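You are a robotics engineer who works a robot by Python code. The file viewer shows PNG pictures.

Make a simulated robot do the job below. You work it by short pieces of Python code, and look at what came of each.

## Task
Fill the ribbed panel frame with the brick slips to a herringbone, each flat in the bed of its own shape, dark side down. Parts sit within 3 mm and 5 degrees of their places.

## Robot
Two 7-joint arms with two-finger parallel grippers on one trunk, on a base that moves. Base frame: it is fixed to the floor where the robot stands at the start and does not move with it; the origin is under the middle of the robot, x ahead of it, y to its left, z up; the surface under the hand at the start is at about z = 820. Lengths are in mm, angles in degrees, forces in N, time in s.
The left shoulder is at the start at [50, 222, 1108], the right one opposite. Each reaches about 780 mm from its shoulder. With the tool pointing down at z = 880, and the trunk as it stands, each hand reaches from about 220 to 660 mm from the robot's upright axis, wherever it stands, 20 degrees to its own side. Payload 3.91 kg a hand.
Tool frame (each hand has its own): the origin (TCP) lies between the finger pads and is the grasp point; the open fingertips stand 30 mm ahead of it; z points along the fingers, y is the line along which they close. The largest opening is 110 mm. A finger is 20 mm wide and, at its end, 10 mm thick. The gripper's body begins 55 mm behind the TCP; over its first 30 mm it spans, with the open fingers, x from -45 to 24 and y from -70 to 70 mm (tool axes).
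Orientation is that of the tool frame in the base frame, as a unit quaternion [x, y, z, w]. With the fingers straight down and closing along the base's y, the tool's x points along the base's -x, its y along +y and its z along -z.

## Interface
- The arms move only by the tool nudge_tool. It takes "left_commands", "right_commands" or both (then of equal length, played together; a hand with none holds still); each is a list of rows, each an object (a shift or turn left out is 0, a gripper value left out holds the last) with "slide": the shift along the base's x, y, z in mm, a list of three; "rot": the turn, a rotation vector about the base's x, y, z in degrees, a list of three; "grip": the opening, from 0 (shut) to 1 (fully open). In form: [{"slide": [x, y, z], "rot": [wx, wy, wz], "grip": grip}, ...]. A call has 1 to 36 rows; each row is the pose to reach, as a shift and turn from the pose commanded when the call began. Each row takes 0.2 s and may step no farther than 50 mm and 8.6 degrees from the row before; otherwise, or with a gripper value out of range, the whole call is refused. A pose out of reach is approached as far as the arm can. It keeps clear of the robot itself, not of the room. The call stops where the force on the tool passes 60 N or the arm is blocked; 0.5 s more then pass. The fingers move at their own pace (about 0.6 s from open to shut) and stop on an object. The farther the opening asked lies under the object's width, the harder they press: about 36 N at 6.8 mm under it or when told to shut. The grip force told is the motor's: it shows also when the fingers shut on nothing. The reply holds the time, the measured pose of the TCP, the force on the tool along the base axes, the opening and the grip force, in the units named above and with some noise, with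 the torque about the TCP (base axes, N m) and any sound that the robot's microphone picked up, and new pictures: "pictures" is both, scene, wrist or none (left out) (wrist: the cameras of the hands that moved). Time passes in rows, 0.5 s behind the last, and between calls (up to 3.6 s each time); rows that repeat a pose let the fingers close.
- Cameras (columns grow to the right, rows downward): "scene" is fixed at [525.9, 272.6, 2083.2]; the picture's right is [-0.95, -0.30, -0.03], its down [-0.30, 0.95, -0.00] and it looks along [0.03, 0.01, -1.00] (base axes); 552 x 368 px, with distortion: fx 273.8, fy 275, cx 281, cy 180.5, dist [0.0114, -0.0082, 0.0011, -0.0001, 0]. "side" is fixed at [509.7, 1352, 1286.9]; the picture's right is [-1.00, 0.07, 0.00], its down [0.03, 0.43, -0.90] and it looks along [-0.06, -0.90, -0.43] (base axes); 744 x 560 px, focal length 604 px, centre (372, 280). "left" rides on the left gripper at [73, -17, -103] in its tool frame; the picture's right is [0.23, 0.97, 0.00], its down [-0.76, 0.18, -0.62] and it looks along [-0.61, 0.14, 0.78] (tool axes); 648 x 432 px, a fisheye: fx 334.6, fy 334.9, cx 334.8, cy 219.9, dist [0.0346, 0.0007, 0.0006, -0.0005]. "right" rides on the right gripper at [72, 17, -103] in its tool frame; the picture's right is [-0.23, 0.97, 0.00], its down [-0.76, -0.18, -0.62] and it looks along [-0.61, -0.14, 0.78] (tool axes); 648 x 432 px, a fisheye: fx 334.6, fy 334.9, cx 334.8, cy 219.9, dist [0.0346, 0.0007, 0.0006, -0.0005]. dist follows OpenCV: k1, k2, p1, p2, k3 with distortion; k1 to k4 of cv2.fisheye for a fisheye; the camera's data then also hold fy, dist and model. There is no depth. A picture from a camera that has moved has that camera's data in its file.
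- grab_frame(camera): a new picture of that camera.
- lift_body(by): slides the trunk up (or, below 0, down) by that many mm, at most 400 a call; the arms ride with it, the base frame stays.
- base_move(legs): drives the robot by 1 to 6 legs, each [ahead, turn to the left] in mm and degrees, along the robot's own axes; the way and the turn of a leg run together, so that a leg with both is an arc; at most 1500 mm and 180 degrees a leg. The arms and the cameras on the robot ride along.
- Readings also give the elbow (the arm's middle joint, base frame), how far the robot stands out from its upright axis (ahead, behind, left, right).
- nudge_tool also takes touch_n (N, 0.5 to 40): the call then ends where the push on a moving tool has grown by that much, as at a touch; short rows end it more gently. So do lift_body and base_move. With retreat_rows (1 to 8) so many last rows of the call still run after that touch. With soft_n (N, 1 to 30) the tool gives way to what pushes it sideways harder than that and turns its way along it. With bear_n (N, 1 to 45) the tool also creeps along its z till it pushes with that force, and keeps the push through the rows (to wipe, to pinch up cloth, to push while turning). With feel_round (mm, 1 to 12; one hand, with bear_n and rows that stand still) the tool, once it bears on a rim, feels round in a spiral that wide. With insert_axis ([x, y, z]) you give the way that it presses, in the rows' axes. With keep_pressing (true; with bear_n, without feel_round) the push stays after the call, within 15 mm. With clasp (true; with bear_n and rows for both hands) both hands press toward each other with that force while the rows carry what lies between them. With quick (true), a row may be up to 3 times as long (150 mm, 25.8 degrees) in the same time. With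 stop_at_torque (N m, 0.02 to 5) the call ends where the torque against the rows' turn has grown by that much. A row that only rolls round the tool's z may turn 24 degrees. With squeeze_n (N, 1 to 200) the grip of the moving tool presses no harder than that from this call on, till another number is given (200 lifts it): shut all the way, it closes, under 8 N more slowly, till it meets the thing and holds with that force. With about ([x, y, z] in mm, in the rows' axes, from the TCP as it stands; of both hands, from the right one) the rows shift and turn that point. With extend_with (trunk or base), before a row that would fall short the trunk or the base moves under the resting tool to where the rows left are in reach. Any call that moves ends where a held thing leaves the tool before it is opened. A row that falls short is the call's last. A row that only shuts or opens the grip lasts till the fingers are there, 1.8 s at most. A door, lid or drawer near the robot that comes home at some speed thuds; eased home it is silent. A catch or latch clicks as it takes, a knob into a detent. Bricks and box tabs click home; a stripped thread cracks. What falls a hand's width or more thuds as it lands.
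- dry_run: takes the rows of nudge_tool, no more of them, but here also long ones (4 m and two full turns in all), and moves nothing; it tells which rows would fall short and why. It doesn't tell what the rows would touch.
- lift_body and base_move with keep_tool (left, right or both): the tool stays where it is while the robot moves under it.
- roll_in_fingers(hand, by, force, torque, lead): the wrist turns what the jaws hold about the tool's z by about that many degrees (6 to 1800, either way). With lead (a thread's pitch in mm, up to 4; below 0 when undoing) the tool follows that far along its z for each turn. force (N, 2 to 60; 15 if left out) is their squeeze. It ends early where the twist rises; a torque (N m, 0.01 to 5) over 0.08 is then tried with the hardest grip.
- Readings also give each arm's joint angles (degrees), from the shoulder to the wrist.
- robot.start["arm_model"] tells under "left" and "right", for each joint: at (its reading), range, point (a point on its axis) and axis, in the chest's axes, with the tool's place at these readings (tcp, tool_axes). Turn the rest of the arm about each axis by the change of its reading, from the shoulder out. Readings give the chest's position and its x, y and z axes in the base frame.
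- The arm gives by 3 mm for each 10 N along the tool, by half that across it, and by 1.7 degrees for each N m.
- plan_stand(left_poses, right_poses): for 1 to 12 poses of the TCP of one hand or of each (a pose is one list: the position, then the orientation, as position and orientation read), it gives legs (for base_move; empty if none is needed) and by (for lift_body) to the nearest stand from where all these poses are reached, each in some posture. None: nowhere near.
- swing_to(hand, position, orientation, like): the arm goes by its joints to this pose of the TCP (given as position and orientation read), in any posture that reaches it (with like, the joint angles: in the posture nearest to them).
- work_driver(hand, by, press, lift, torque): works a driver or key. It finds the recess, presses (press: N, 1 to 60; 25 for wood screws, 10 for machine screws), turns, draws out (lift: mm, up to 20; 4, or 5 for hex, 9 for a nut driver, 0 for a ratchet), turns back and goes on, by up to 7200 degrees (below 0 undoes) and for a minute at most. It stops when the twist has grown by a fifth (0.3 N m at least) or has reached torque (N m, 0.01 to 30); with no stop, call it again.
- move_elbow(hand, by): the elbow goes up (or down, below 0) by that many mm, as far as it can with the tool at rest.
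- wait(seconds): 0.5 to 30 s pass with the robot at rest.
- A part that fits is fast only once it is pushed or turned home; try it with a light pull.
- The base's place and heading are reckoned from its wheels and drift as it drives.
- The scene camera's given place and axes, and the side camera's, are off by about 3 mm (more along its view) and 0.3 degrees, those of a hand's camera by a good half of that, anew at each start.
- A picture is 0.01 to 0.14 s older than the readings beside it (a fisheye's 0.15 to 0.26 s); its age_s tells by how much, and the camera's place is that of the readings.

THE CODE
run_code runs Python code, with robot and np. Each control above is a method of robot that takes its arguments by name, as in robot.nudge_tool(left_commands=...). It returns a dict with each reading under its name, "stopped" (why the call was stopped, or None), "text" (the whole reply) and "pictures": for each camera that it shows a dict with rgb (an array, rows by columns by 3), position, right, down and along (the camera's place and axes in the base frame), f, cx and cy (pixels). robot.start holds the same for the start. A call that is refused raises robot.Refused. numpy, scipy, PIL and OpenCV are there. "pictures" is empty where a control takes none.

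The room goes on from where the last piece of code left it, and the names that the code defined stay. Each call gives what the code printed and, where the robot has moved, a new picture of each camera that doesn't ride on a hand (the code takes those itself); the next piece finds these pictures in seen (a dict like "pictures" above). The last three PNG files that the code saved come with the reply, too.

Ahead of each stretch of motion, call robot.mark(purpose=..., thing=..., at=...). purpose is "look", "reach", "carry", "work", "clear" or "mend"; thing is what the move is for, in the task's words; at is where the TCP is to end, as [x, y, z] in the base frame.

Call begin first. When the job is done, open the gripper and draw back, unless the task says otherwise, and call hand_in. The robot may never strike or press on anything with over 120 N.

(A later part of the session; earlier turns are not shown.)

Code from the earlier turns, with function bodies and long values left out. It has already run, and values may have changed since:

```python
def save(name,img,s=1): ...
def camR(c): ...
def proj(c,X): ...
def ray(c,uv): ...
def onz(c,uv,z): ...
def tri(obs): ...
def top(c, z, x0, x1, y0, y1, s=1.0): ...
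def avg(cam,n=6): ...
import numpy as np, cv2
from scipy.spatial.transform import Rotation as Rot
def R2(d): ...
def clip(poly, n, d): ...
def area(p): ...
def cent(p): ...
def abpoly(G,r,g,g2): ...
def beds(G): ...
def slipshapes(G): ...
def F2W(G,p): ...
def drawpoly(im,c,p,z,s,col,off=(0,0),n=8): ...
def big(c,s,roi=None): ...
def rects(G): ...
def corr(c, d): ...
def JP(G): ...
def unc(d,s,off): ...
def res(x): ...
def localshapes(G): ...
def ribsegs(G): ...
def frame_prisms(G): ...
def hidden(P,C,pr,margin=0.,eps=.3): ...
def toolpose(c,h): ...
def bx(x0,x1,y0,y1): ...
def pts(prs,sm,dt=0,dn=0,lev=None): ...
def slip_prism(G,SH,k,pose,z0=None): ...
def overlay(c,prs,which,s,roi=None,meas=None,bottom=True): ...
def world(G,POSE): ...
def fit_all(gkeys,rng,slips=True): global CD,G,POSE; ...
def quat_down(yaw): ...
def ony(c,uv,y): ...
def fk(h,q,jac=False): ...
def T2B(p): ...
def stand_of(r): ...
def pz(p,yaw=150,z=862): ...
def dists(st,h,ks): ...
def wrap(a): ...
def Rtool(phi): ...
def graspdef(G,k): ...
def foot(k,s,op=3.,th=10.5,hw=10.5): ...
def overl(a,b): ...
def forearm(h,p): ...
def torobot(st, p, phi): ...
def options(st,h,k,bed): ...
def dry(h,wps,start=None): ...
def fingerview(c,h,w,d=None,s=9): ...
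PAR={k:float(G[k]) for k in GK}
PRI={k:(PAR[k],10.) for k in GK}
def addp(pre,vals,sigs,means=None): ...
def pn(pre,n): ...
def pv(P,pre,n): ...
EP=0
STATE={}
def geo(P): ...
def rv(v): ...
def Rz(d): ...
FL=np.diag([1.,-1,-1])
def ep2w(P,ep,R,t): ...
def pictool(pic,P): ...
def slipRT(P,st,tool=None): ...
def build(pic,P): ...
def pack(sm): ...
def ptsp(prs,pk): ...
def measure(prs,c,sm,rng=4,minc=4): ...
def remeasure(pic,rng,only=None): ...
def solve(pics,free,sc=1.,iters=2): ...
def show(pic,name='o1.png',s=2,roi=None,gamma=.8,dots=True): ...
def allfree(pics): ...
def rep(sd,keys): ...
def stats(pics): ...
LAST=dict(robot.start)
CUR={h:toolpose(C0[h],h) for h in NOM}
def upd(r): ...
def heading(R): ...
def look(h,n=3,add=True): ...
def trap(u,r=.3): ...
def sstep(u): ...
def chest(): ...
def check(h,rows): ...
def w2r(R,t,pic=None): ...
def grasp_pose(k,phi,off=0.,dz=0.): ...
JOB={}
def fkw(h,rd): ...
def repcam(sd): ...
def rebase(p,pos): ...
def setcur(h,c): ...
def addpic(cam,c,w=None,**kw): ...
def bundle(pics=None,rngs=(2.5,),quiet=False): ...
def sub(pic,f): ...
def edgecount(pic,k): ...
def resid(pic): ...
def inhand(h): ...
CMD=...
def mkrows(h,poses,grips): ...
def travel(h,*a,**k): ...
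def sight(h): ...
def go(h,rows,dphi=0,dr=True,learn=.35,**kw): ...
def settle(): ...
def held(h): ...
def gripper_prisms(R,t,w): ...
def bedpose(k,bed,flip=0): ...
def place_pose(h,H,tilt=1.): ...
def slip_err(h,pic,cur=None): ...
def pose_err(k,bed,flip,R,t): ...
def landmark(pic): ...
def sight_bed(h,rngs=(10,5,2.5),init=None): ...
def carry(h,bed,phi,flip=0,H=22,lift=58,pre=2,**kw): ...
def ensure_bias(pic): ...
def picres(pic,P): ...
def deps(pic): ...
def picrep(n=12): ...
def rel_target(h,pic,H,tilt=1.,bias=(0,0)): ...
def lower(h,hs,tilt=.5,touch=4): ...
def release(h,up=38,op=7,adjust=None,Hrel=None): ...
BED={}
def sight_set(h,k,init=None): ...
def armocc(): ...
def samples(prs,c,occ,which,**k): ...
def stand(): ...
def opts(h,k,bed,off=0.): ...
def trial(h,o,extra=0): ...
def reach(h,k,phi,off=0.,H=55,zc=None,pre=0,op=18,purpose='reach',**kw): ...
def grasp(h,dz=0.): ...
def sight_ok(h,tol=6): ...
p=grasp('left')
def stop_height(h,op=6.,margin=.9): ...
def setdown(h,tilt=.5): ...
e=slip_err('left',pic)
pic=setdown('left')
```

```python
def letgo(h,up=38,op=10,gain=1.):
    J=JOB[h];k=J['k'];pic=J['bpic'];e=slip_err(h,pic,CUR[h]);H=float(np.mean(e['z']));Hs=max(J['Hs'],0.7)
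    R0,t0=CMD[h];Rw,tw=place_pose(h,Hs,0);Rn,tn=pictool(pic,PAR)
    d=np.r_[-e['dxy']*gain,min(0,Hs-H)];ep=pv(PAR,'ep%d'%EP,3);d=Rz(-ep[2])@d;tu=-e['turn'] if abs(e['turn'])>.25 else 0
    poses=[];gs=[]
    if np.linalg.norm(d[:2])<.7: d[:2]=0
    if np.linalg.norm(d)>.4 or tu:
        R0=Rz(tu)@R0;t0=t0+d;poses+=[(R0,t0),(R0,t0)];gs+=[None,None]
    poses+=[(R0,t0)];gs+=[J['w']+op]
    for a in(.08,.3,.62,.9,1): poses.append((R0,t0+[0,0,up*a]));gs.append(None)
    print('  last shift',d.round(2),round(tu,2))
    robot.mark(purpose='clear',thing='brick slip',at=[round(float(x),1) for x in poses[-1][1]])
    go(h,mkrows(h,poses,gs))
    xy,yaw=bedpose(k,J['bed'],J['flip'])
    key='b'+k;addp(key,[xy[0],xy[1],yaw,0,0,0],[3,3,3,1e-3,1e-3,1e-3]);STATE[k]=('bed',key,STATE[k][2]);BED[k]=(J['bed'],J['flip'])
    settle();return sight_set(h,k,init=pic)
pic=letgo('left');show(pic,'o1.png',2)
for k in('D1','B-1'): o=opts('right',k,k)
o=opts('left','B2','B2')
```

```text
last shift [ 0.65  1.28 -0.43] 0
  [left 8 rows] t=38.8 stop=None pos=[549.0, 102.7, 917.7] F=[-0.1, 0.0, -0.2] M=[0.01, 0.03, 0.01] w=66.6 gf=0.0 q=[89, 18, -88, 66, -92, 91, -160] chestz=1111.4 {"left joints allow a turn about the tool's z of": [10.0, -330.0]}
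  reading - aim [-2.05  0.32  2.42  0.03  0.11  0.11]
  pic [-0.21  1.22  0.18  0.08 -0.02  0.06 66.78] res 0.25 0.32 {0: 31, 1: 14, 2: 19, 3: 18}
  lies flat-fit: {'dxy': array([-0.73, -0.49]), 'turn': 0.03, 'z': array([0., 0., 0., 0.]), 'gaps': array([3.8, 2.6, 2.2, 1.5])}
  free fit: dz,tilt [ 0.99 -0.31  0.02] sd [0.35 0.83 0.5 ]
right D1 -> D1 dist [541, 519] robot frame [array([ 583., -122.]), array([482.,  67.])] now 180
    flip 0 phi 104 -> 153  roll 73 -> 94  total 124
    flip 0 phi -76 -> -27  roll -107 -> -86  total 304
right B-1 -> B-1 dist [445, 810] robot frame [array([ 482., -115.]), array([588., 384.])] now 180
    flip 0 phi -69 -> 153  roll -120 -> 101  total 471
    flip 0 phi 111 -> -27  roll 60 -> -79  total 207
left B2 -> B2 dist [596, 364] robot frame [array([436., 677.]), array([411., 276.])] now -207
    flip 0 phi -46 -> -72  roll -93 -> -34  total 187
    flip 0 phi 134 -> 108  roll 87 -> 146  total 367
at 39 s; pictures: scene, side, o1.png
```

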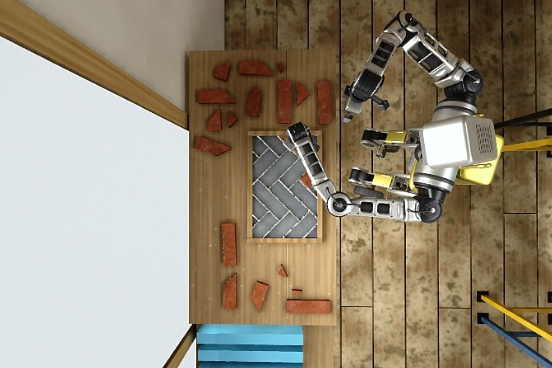

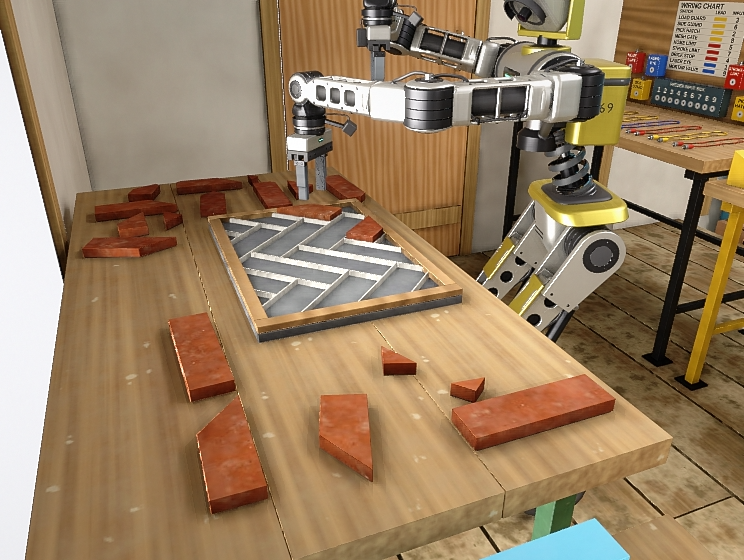

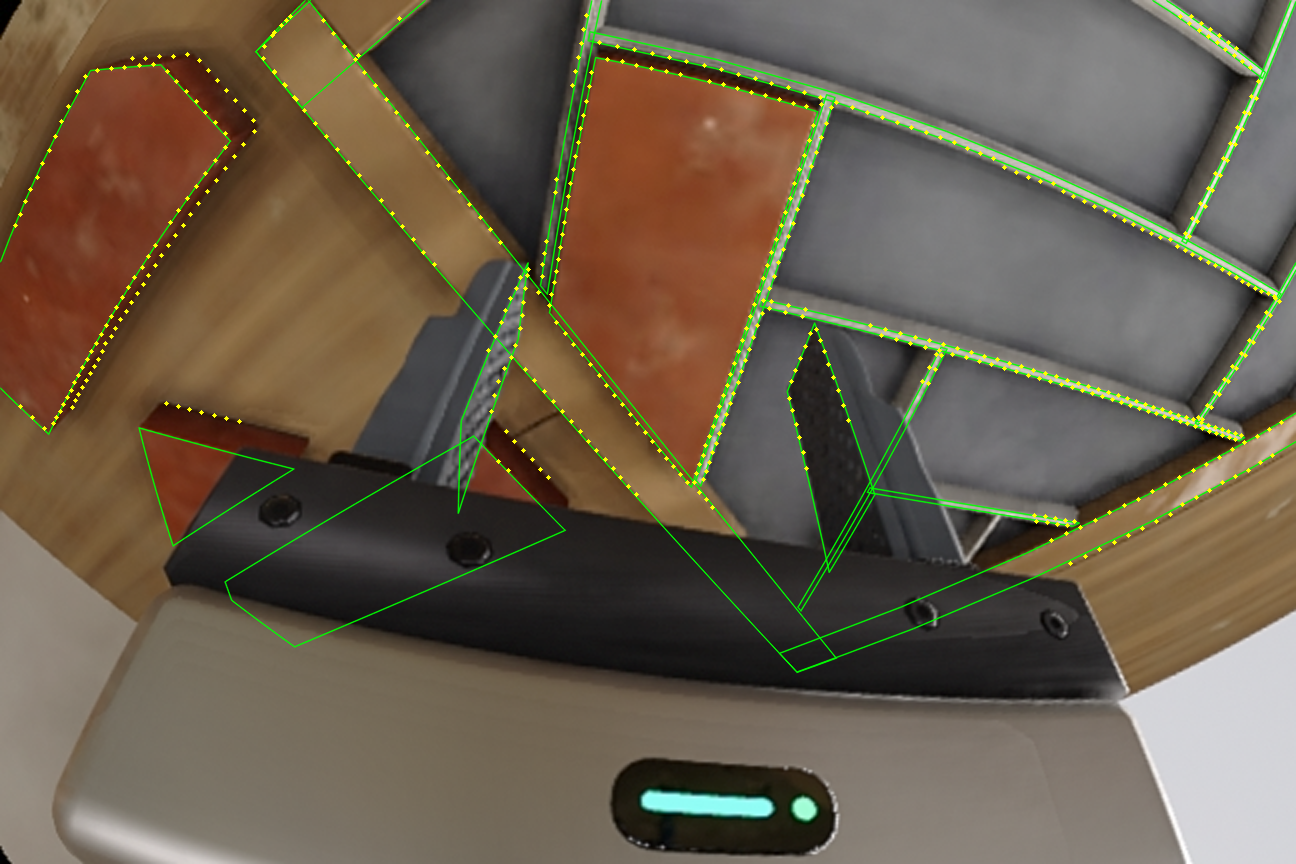

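```python
def park(h,xy,z,phi,grip=None,pre=0,zc=None,purpose='clear'):
    """xy and phi in the robot's own axes"""
    cp,ca=chest();t=np.r_[cp+R2(ca)@np.array(xy,float),z];f=phi+ca+360*np.round((HEAD-ca)/360)
    rows,dp=travel(h,Rtool(f),t,f,grip=grip,pre=pre,zc=zc)
    robot.mark(purpose=purpose,thing='brick slip',at=[round(float(x),1) for x in t]);go(h,rows,dp);look(h,n=1,add=False)
HEAD=0.
park('left',(440,400),945,-100)
pic=reach('right','D1',104);show(pic,'o1.png',2)
sd=bundle(rngs=(3,2.5));picrep(4);show(pic,'o2.png',2)
```

```text
[left 19 rows] t=43.3 stop=None pos=[439.5, 399.2, 944.6] F=[0.0, -0.2, -0.6] M=[-0.02, 0.01, -0.02] w=66.6 gf=0.0 q=[88, 70, -83, 94, -90, 95, -77] chestz=1111.4 {"left joints allow a turn about the tool's z of": [90.0, -240.0]}
  reading - aim [-0.5  -0.8  -0.4  -0.57 -0.03 -0.14]
  [right 14 rows] t=46.7 stop=None pos=[582.4, -123.9, 914.4] F=[0.5, -0.3, 0.4] M=[-0.02, -0.01, 0.01] w=72.5 gf=0.0 q=[93, 16, -98, 54, -83, 86, -67] chestz=1111.5 {"right joints allow a turn about the tool's z of": [240.0, -100.0]}
  reading - aim [-0.19 -1.75 -1.45  0.02 -0.16  0.42]
  slip D1 moved by [ 0.57 -1.08  0.12] pic [-0.01  0.01 -1.73  0.04  0.03  0.   72.81] edges {0: 27, 1: 37, 2: 18} res 0.3 cam-read [-0.4  1.9 -0. ]
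{'fx': (538.72, 0.41), 'fy': (303.39, 0.4), 'fyaw': (17.69, 0.05), 'h1': (147.39, 0.17), 'h2': (229.75, 0.25), 'rw': (21.57, 0.06), 'zt': (819.29, 0.44), 'zb': (835.65, 0.49), 'zr': (842.22, 0.42), 'zm': (844.88, 0.43), 'W': (64.99, 0.08), 'L': (201.9, 0.22), 'tr': (2.44, 0.07), 'g': (4.22, 0.04), 'g2': (1.62, 0.09), 'T': (18.1, 0.11), 'o1': (75.1, 0.11), 'o2': (12.19, 0.1)}
scene [ 0.94  0.96  3.69 -0.07  0.2   0.07] [2.58, 2.34, 1.6, 0.1, 0.12, 0.07]
side [ 2.38  2.69 -2.45 -0.12  0.07  0.05] [1.07, 0.6, 1.34, 0.02, 0.05, 0.03]
left [ 1.01  0.71 -3.23 -0.24  0.12 -0.  ] [0.15, 0.24, 0.27, 0.06, 0.06, 0.06]
right [-0.42 -0.41 -0.58  0.03 -0.   -0.11] [0.31, 0.42, 0.47, 0.12, 0.11, 0.1]
p18 left [-0.79  0.39 -0.58 -0.12 -0.09  0.02 56.71] [ 0.04 -0.01] 0.18 cam-read [-0.4 -0.1  0.4]
p19 left [-1.36  0.54  0.64 -0.07  0.02  0.06 56.75] [ 0.   -0.04] 0.19 cam-read [ 0.2 -0.5  1.5]
p20 left [-0.07  1.18  0.34 -0.01 -0.05  0.06 66.8 ] [0.12 0.07] 0.19 cam-read [1.5 0.6 0.1]
p21 right [-0.27  0.99 -0.05  0.09  0.03  0.02 72.82] [0.   0.02] 0.24 cam-read [-0.4  1.9 -0. ]
at 47 s; pictures: scene, side, o1.png, o2.png
```

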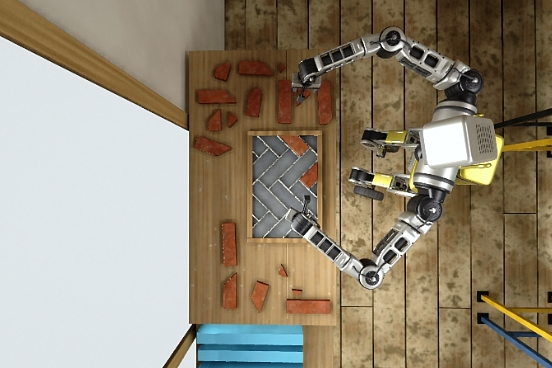

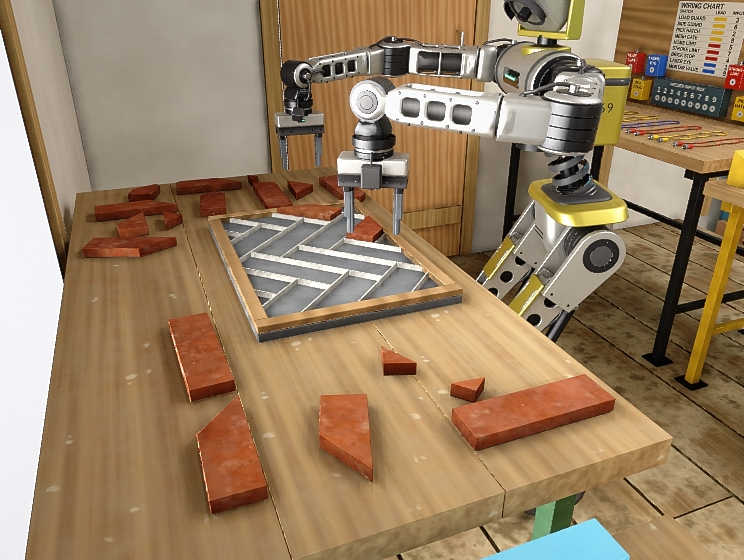

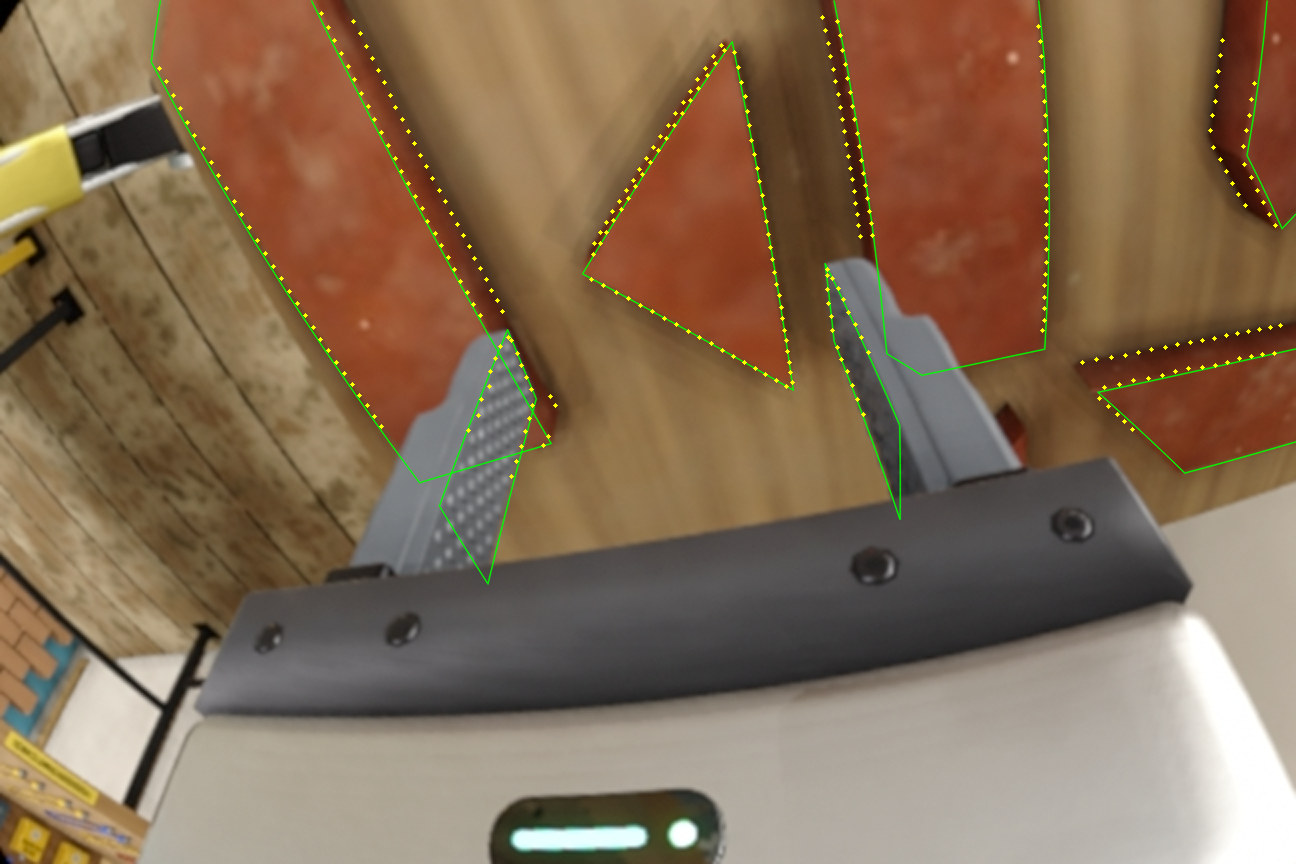

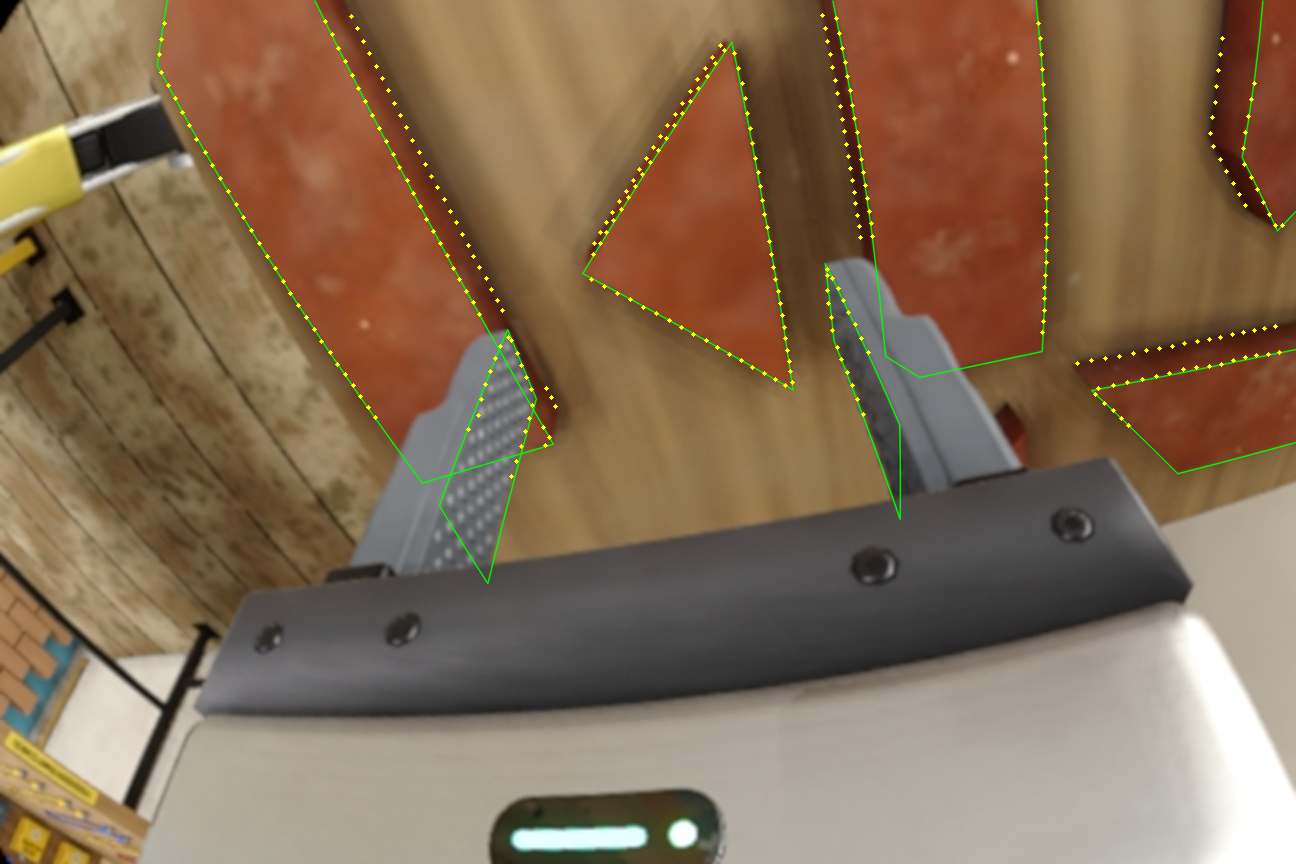

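```python
def sight(h):
    k=JOB[h]['k'];pic=look(h);v0=pv(PAR,STATE[k][1],3);JOB[h]['pic']=pic
    for rng in(14,7):
        remeasure(pic,rng,only=lambda n:n==k);solve([pic],pn(STATE[k][1],3),sc=max(1,rng/3))
    d=pv(PAR,STATE[k][1],3)-v0
    for rng in(6,3):
        remeasure(pic,rng);ks=[n for n in {s[0] for s in pic['M'][0]} if n in STATE and STATE[n][0]=='table']
        fr=[f for n in ks for f in pn(STATE[n][1],3)];old={f:PRI[f] for f in fr}
        for f in fr: PRI[f]=(PAR[f],2.5 if f[-1]!='2' else 1.5)
        solve([pic],fr+pn(pic['id'],7),sc=max(1,rng/3));PRI.update(old)
    print('  slip',k,'moved by',d.round(2),'pic',pv(PAR,pic['id'],7).round(2),'edges',edgecount(pic,k),'res',resid(sub(pic,lambda n:n==k)),'with',ks)
    return pic
def setdown(h,tilt=.5,blend=.6):
    J=JOB[h];Hs,why=stop_height(h);pic=J['bpic'];H0=float(np.mean(slip_err(h,pic,CUR[h])['z']));print('  finger limit',round(Hs,1),why,'from',round(H0,1))
    e=max(Hs,.7)+1.0;J['Hs']=Hs;n=max(4,int(np.ceil((H0-e)/3.6))+1)
    hs=[H0+(e-H0)*x for x in trap(np.arange(1,n+1)/n,.3)]
    keep=CUR[h];R,t=keep;CUR[h]=(R,np.r_[t[:2]+(1-blend)*(CMD[h][1]-t)[:2],t[2]])
    r=lower(h,hs,tilt,touch=5);CUR[h]=keep
    settle();print('  mean force',LAST[h+'_mean force'])
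    return sight_bed(h,rngs=(5,2.5),init=J['bpic'])
p=grasp('right');show(p,'o1.png',2)
pic=carry('right','D1',153,H=22);show(pic,'o2.png',2)
```

```text
[right 7 rows] t=49.4 stop=None pos=[582.1, -123.0, 860.2] F=[1.1, 0.1, -0.3] M=[-0.01, 0.03, -0.01] w=54.8 gf=36.0 q=[88, 14, -99, 52, -86, 81, -68] chestz=1111.5 {'left_mean force': [-0.07, -0.04, 0.16], 'right_mean force': [0.42, 0.32, -0.34], "right joints allow a turn about the tool's z of": [240.0, -100.0]}
  reading - aim [-1.22  0.01 -0.89  0.18 -0.04  0.29]
  width 54.8 of 55.0 force 36.0
  expected: grasp point xy [-1.14 -0.8 ] depth 7.24 yaw -0.13 tilt [0.03 0.08]
  seen:     grasp point xy [-0.95  0.04] depth 7.49 yaw -0.10 tilt [-0.05  0.35] {0: 17, 1: 53, 2: 18} 0.26 w 55.06
  [right 11 rows] t=52.1 stop=None pos=[478.2, 67.0, 898.4] F=[0.5, -1.1, -1.4] M=[0.02, 0.02, 0.0] w=54.8 gf=36.0 q=[92, -3, -98, 63, -84, 84, -87] chestz=1107.7 {"right joints allow a turn about the tool's z of": [260.0, -80.0]}
  reading - aim [-2.64  0.3   0.16 -0.06  0.25  0.03]
  pic [ 1.6   0.86 -0.01  0.07 -0.01  0.09 55.33] sd [0.13 0.18 0.32 0.13 0.11 0.06] n 177 res 0.26 0.21 {0: 17, 1: 53, 2: 18}
  hand: grasp point xy [-1.35  0.05] depth 7.45 yaw 0.04 tilt [ 0.37 -0.3 ]
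  vs bed: {'dxy': array([-1.57,  1.08]), 'turn': 0.24, 'z': array([21.5, 22.5, 22.6]), 'gaps': array([2.5, 0.3, 3. ])}
at 53 s; pictures: scene, side, o1.png, o2.png
```

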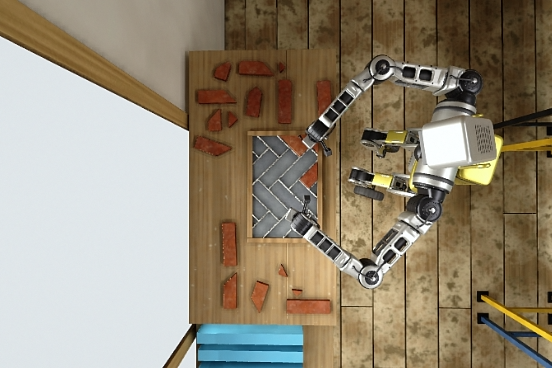

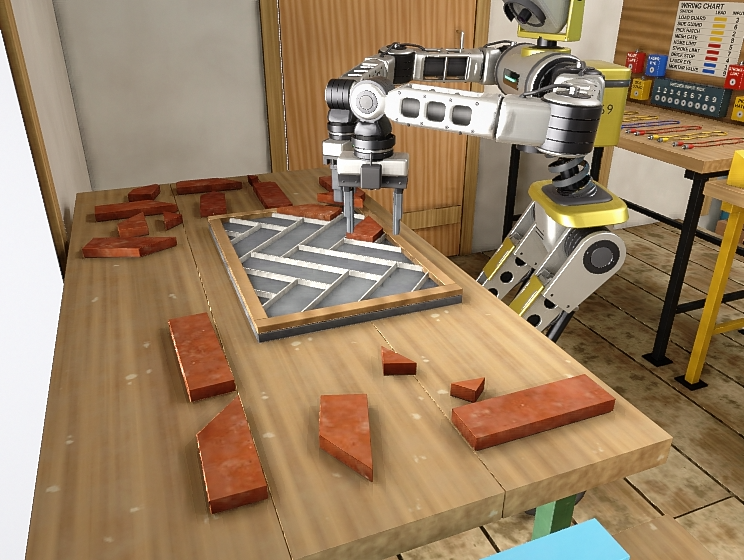

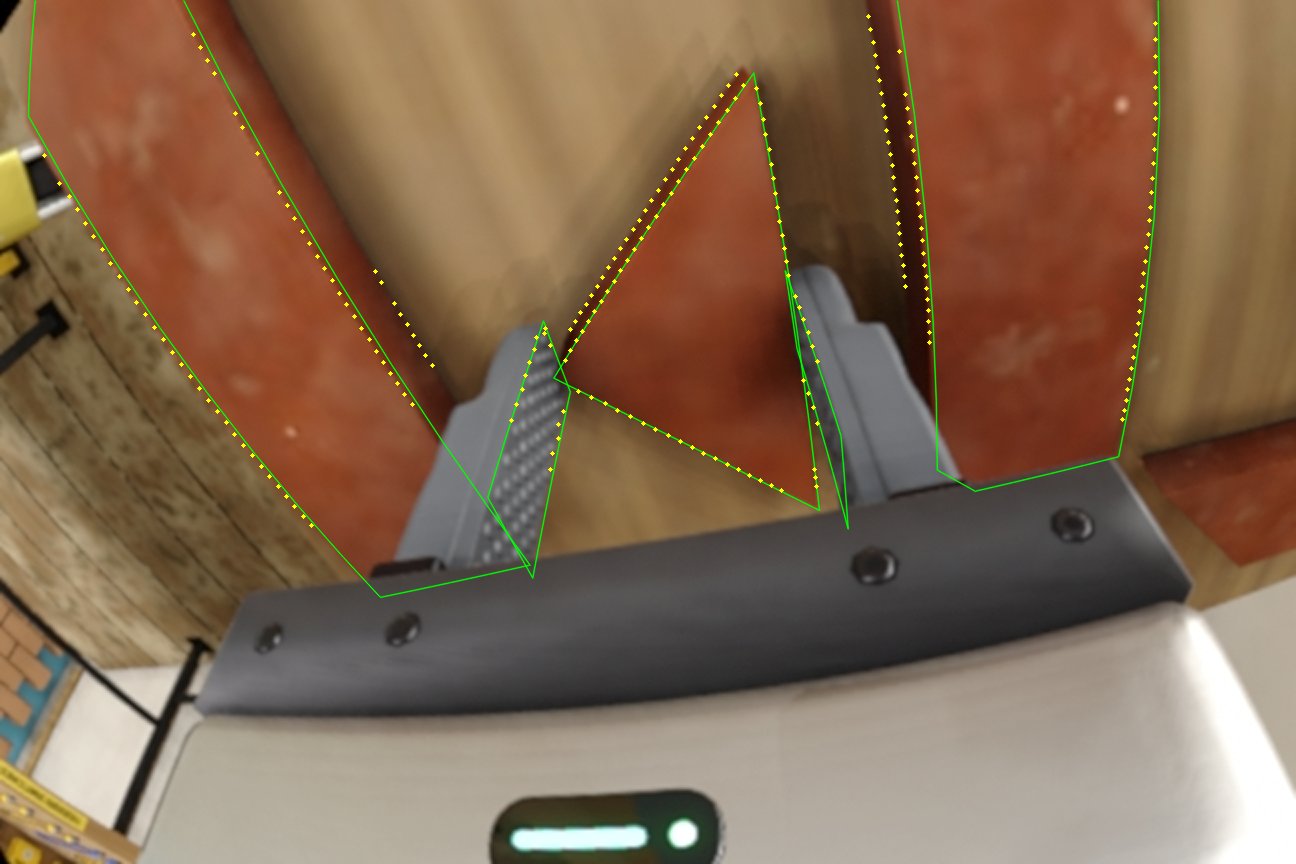

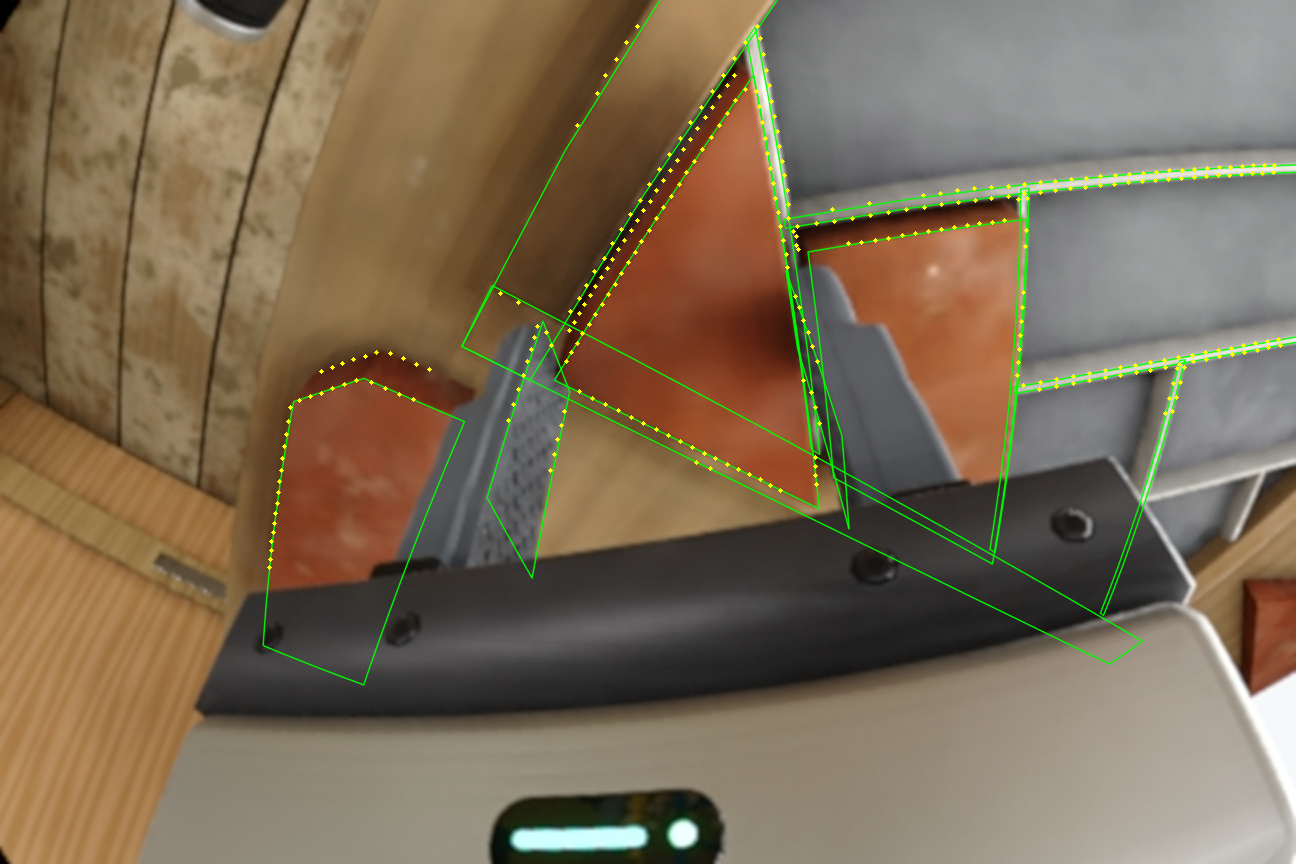

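```python
sd=bundle(rngs=(2.5,));picrep(3);print(inhand('right'),slip_err('right',pic))
pic=setdown('right');show(pic,'o2.png',2)
```

```text
{'fx': (538.72, 0.4), 'fy': (303.34, 0.39), 'fyaw': (17.68, 0.05), 'h1': (147.41, 0.17), 'h2': (229.79, 0.24), 'rw': (21.57, 0.06), 'zt': (819.28, 0.42), 'zb': (835.43, 0.46), 'zr': (842.23, 0.4), 'zm': (844.87, 0.41), 'W': (64.99, 0.07), 'L': (201.9, 0.22), 'tr': (2.47, 0.07), 'g': (4.21, 0.04), 'g2': (1.64, 0.09), 'T': (18.1, 0.11), 'o1': (75.11, 0.11), 'o2': (12.21, 0.1)}
scene [ 0.92  0.95  3.54 -0.07  0.2   0.08] [2.58, 2.34, 1.58, 0.1, 0.12, 0.06]
side [ 2.24  2.67 -2.6  -0.12  0.08  0.05] [1.07, 0.59, 1.32, 0.02, 0.05, 0.03]
left [ 1.02  0.72 -3.24 -0.24  0.12  0.  ] [0.15, 0.24, 0.27, 0.06, 0.06, 0.06]
right [-0.49 -0.31 -0.39  0.04  0.06 -0.09] [0.25, 0.38, 0.39, 0.11, 0.09, 0.09]
p20 left [-0.14  1.1   0.33 -0.   -0.05  0.06 66.8 ] [0.09 0.08] 0.2 cam-read [1.5 0.6 0.1]
p21 right [-0.41  1.05  0.04  0.08  0.06  0.01 72.77] [0. 0.] 0.22 cam-read [-0.4  1.9 -0. ]
p23 right [ 1.36  0.75 -0.19  0.09 -0.04  0.07 55.27] [ 0.19 -0.01] 0.22 cam-read [ 1.1  0.6 -0.8]
grasp point xy [-1.56  0.02] depth 7.35 yaw 0.07 tilt [ 0.3  -0.33] {'dxy': array([-1.57,  0.98]), 'turn': 0.27, 'z': array([21.5, 22.5, 22.5]), 'gaps': array([2.6, 0.2, 2.9])}
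  finger limit 8.2 D-1 from 22.2
  [right 5 rows] t=53.8 stop=None pos=[480.3, 65.5, 887.0] F=[0.3, 0.0, -1.8] M=[-0.04, 0.01, 0.01] w=54.8 gf=36.1 q=[91, -3, -99, 64, -85, 82, -86] chestz=1107.7 {"right joints allow a turn about the tool's z of": [260.0, -80.0]}
  reading - aim [ 0.04 -0.39  1.71 -0.12  0.05 -0.18]
  mean force [0.24, 0.09, -1.27]
  pic [ 0.12  0.49 -1.54  0.02 -0.04  0.19 55.19] sd [0.13 0.14 0.29 0.13 0.11 0.06] n 175 res 0.28 0.12 {0: 17, 1: 46, 2: 18}
  hand: grasp point xy [-1.32 -0.05] depth 7.57 yaw -0.07 tilt [ 0.21 -0.04]
  vs bed: {'dxy': array([ 0.16, -0.7 ]), 'turn': -0.1, 'z': array([10.1,  9.3,  9.5]), 'gaps': array([3.4, 1.5, 0.8])}
at 54 s; pictures: scene, side, o2.png
```

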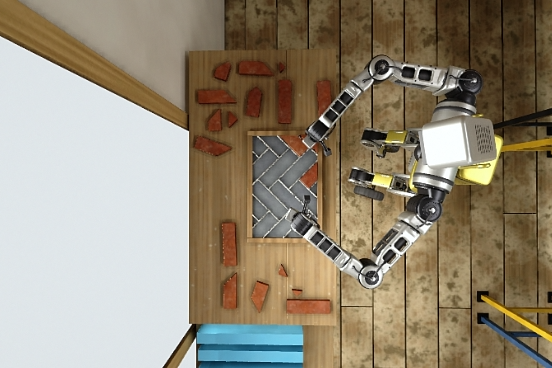

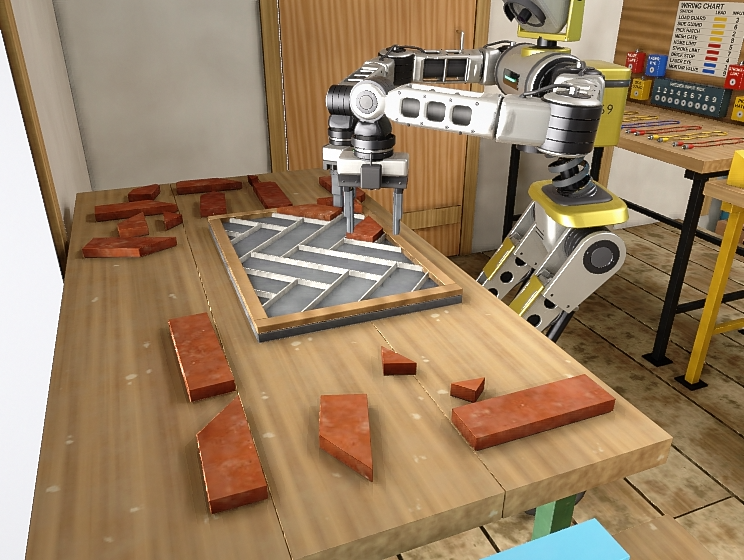

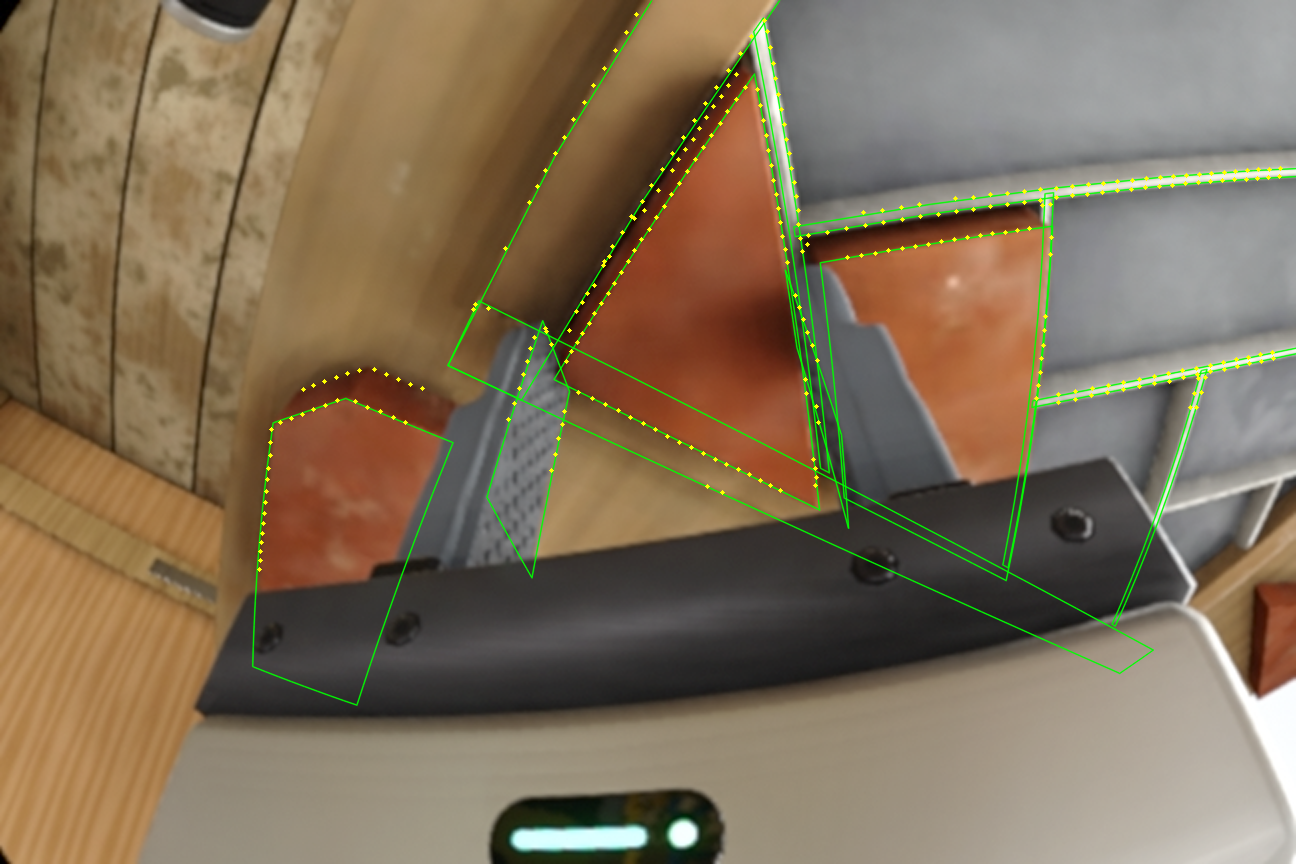

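```python
from scipy.optimize import minimize
def best_offset(k,bed,flip):
    g,SH,_=geo(PAR);xy,yaw=bedpose(k,bed,flip);X=SH[STATE[k][2]]@R2(yaw).T+xy;bl=beds(g)[bed]
    b=F2W(g,bl);e=np.roll(b,-1,0)-b;n=np.c_[e[:,1],-e[:,0]]/np.linalg.norm(e,axis=1)[:,None]
    el=np.roll(bl,-1,0)-bl;rib=np.abs(el).min(1)>1e-3
    gaps=((n*b).sum(1)-X@n.T).min(0)-.6*rib
    return minimize(lambda d:np.exp(-(gaps-n@d)/.6).sum()+.01*d@d,[0,0]).x
_pp=place_pose
def place_pose(h,H,tilt=1.):
    R,t=_pp(h,H,tilt);J=JOB[h];return R,t+np.r_[best_offset(J['k'],J['bed'],J['flip']),0]
def letgo(h,up=38,op=10,gain=1.):
    J=JOB[h];k=J['k'];pic=J['bpic'];e=slip_err(h,pic,CUR[h]);H=float(np.mean(e['z']));Hs=max(stop_height(h)[0],0.7)
    R0,t0=CMD[h];bo=best_offset(k,J['bed'],J['flip'])
    d=np.r_[(bo-e['dxy'])*gain,min(0,Hs-H)];ep=pv(PAR,'ep%d'%EP,3);d=Rz(-ep[2])@d;tu=-e['turn'] if abs(e['turn'])>.25 else 0
    poses=[];gs=[]
    if np.linalg.norm(d[:2])<.5: d[:2]=0
    if np.linalg.norm(d)>.4 or tu:
        R0=Rz(tu)@R0;t0=t0+d;poses+=[(R0,t0),(R0,t0)];gs+=[None,None]
    poses+=[(R0,t0)];gs+=[J['w']+op]
    for a in(.08,.3,.62,.9,1): poses.append((R0,t0+[0,0,up*a]));gs.append(None)
    print('  last shift',d.round(2),round(tu,2),'aim offset',bo.round(2))
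    robot.mark(purpose='clear',thing='brick slip',at=[round(float(x),1) for x in poses[-1][1]])
    go(h,mkrows(h,poses,gs))
    xy,yaw=bedpose(k,J['bed'],J['flip'])
    key='b'+k;addp(key,[xy[0],xy[1],yaw,0,0,0],[3,3,3,1e-3,1e-3,1e-3]);STATE[k]=('bed',key,STATE[k][2]);BED[k]=(J['bed'],J['flip'])
    settle();return sight_set(h,k,init=pic)
pic=letgo('right');show(pic,'o1.png',2)
o=opts('right','B-1','B-1')
```

```text
last shift [ 0.07  1.15 -1.2 ] 0 aim offset [0.23 0.45]
  [right 8 rows] t=56.2 stop=None pos=[481.4, 65.6, 921.5] F=[0.0, -0.6, 0.2] M=[0.03, -0.03, 0.03] w=64.8 gf=0.0 q=[95, -2, -96, 64, -83, 86, -86] chestz=1107.7 {"right joints allow a turn about the tool's z of": [260.0, -80.0]}
  reading - aim [ 1.07 -1.44 -0.59 -0.17 -0.17 -0.19]
  pic [-0.64  0.21  0.15 -0.01 -0.3   0.11 65.15] res 0.38 0.12 {0: 28, 1: 31, 2: 18}
  lies flat-fit: {'dxy': array([ 0.55, -1.24]), 'turn': 0.27, 'z': array([0., 0., 0.]), 'gaps': array([3.6, 1.6, 0.2])}
  free fit: dz,tilt [ 0.39 -0.31  0.24] sd [1.02 1.7  0.67]
right B-1 -> B-1 dist [446, 811] robot frame [array([ 483., -115.]), array([589., 385.])] now 152
    flip 0 phi -69 -> 153  roll -120 -> 101  total 443
    flip 0 phi 111 -> -27  roll 60 -> -79  total 180
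at 57 s; pictures: scene, side, o1.png
```

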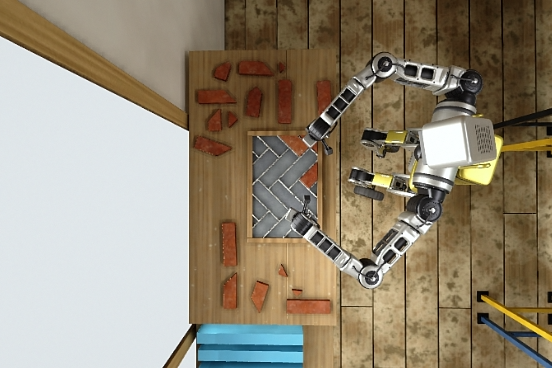

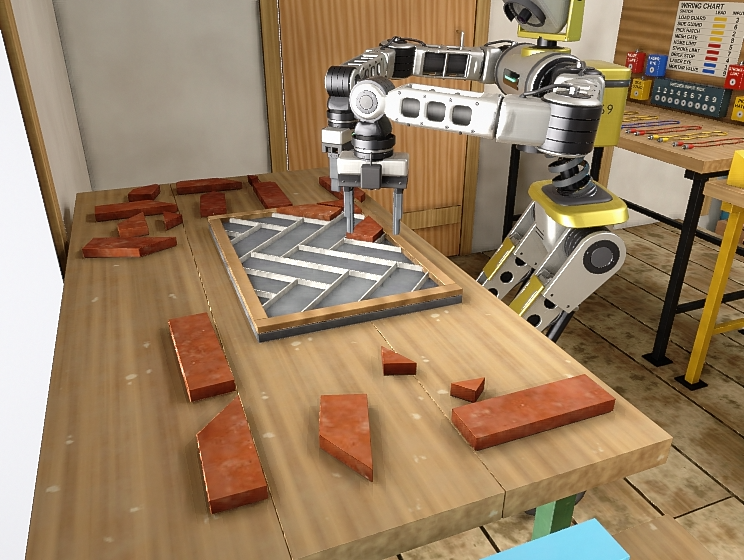

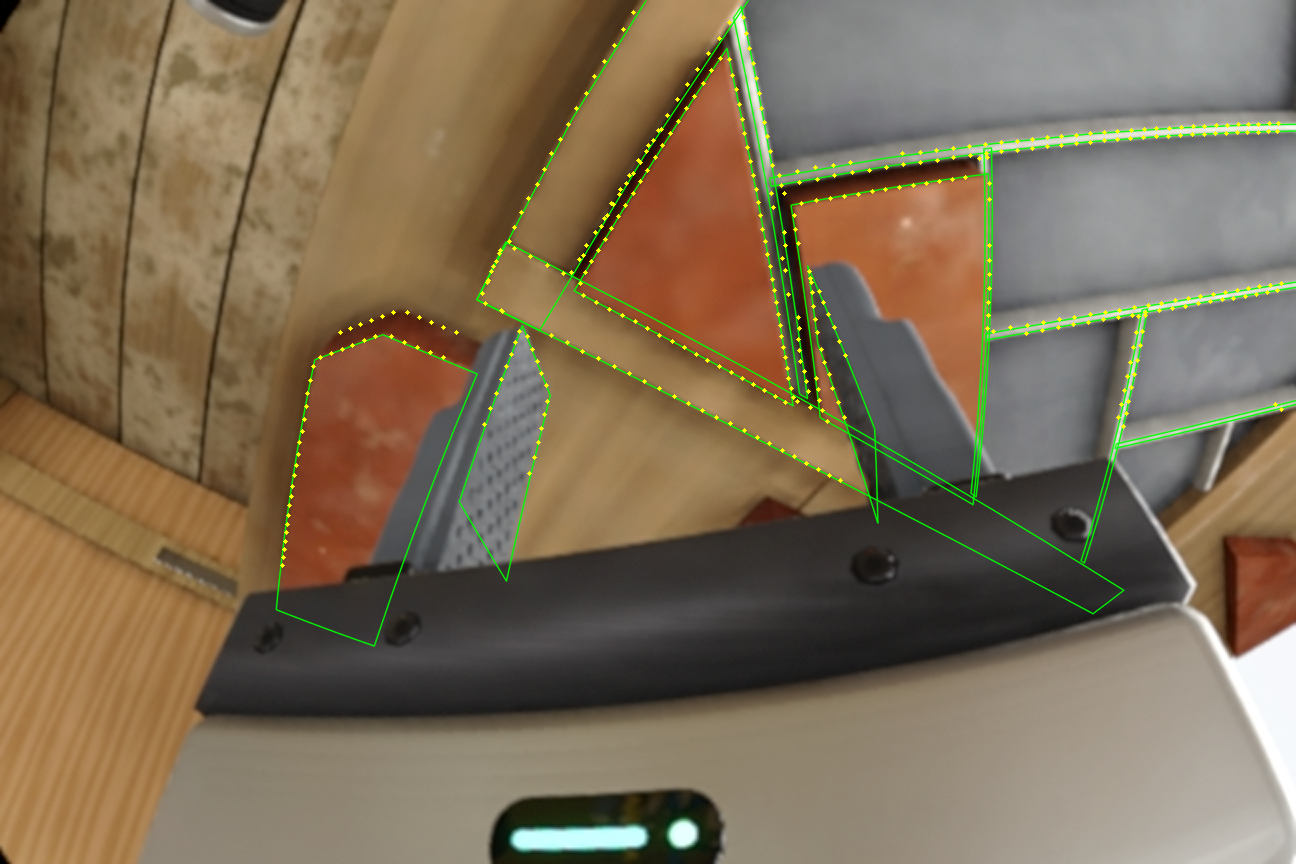

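```python
pic=reach('right','B-1',111,H=68,zc=932,pre=0);show(pic,'o1.png',2);sight_ok('right')
p=grasp('right');show(p,'o2.png',2)
```

```text
[right 8 rows] t=58.6 stop=None pos=[483.9, -117.7, 928.2] F=[-0.3, -1.0, -0.4] M=[-0.03, -0.01, 0.02] w=74.8 gf=0.1 q=[97, 30, -98, 89, -84, 85, -52] chestz=1107.7 {"right joints allow a turn about the tool's z of": [240.0, -120.0]}
  reading - aim [ 1.5  -2.06 -0.38  0.25 -0.04  0.12]
  slip B-1 moved by [-0.87 -0.03  0.25] pic [ 0.03 -0.04 -0.94  0.06 -0.17 -0.   75.03] edges {0: 37, 1: 10, 2: 35} res 0.19 with ['C1', 'B-1', 'A1']
  [right 7 rows] t=61.3 stop=None pos=[480.7, -113.5, 860.5] F=[-0.2, -1.5, -0.5] M=[0.0, -0.04, 0.04] w=56.1 gf=35.5 q=[91, 28, -102, 88, -89, 78, -51] chestz=1111.2 {'left_mean force': [0.07, -0.21, -0.07], 'right_mean force': [0.35, -0.34, -0.14], "right joints allow a turn about the tool's z of": [220.0, -120.0]}
  reading - aim [-0.1   0.53 -1.05  0.12 -0.07 -0.12]
  width 56.1 of 56.6 force 35.5
  expected: grasp point xy [-1.57 -0.32] depth 7.82 yaw 0.11 tilt [0.17 0.02]
  seen:     grasp point xy [-1.9  -0.03] depth 7.05 yaw 0.03 tilt [ 0.01 -0.08] {0: 28, 2: 21, 4: 2} 0.41 w 56.58
at 61 s; pictures: scene, side, o1.png, o2.png
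```

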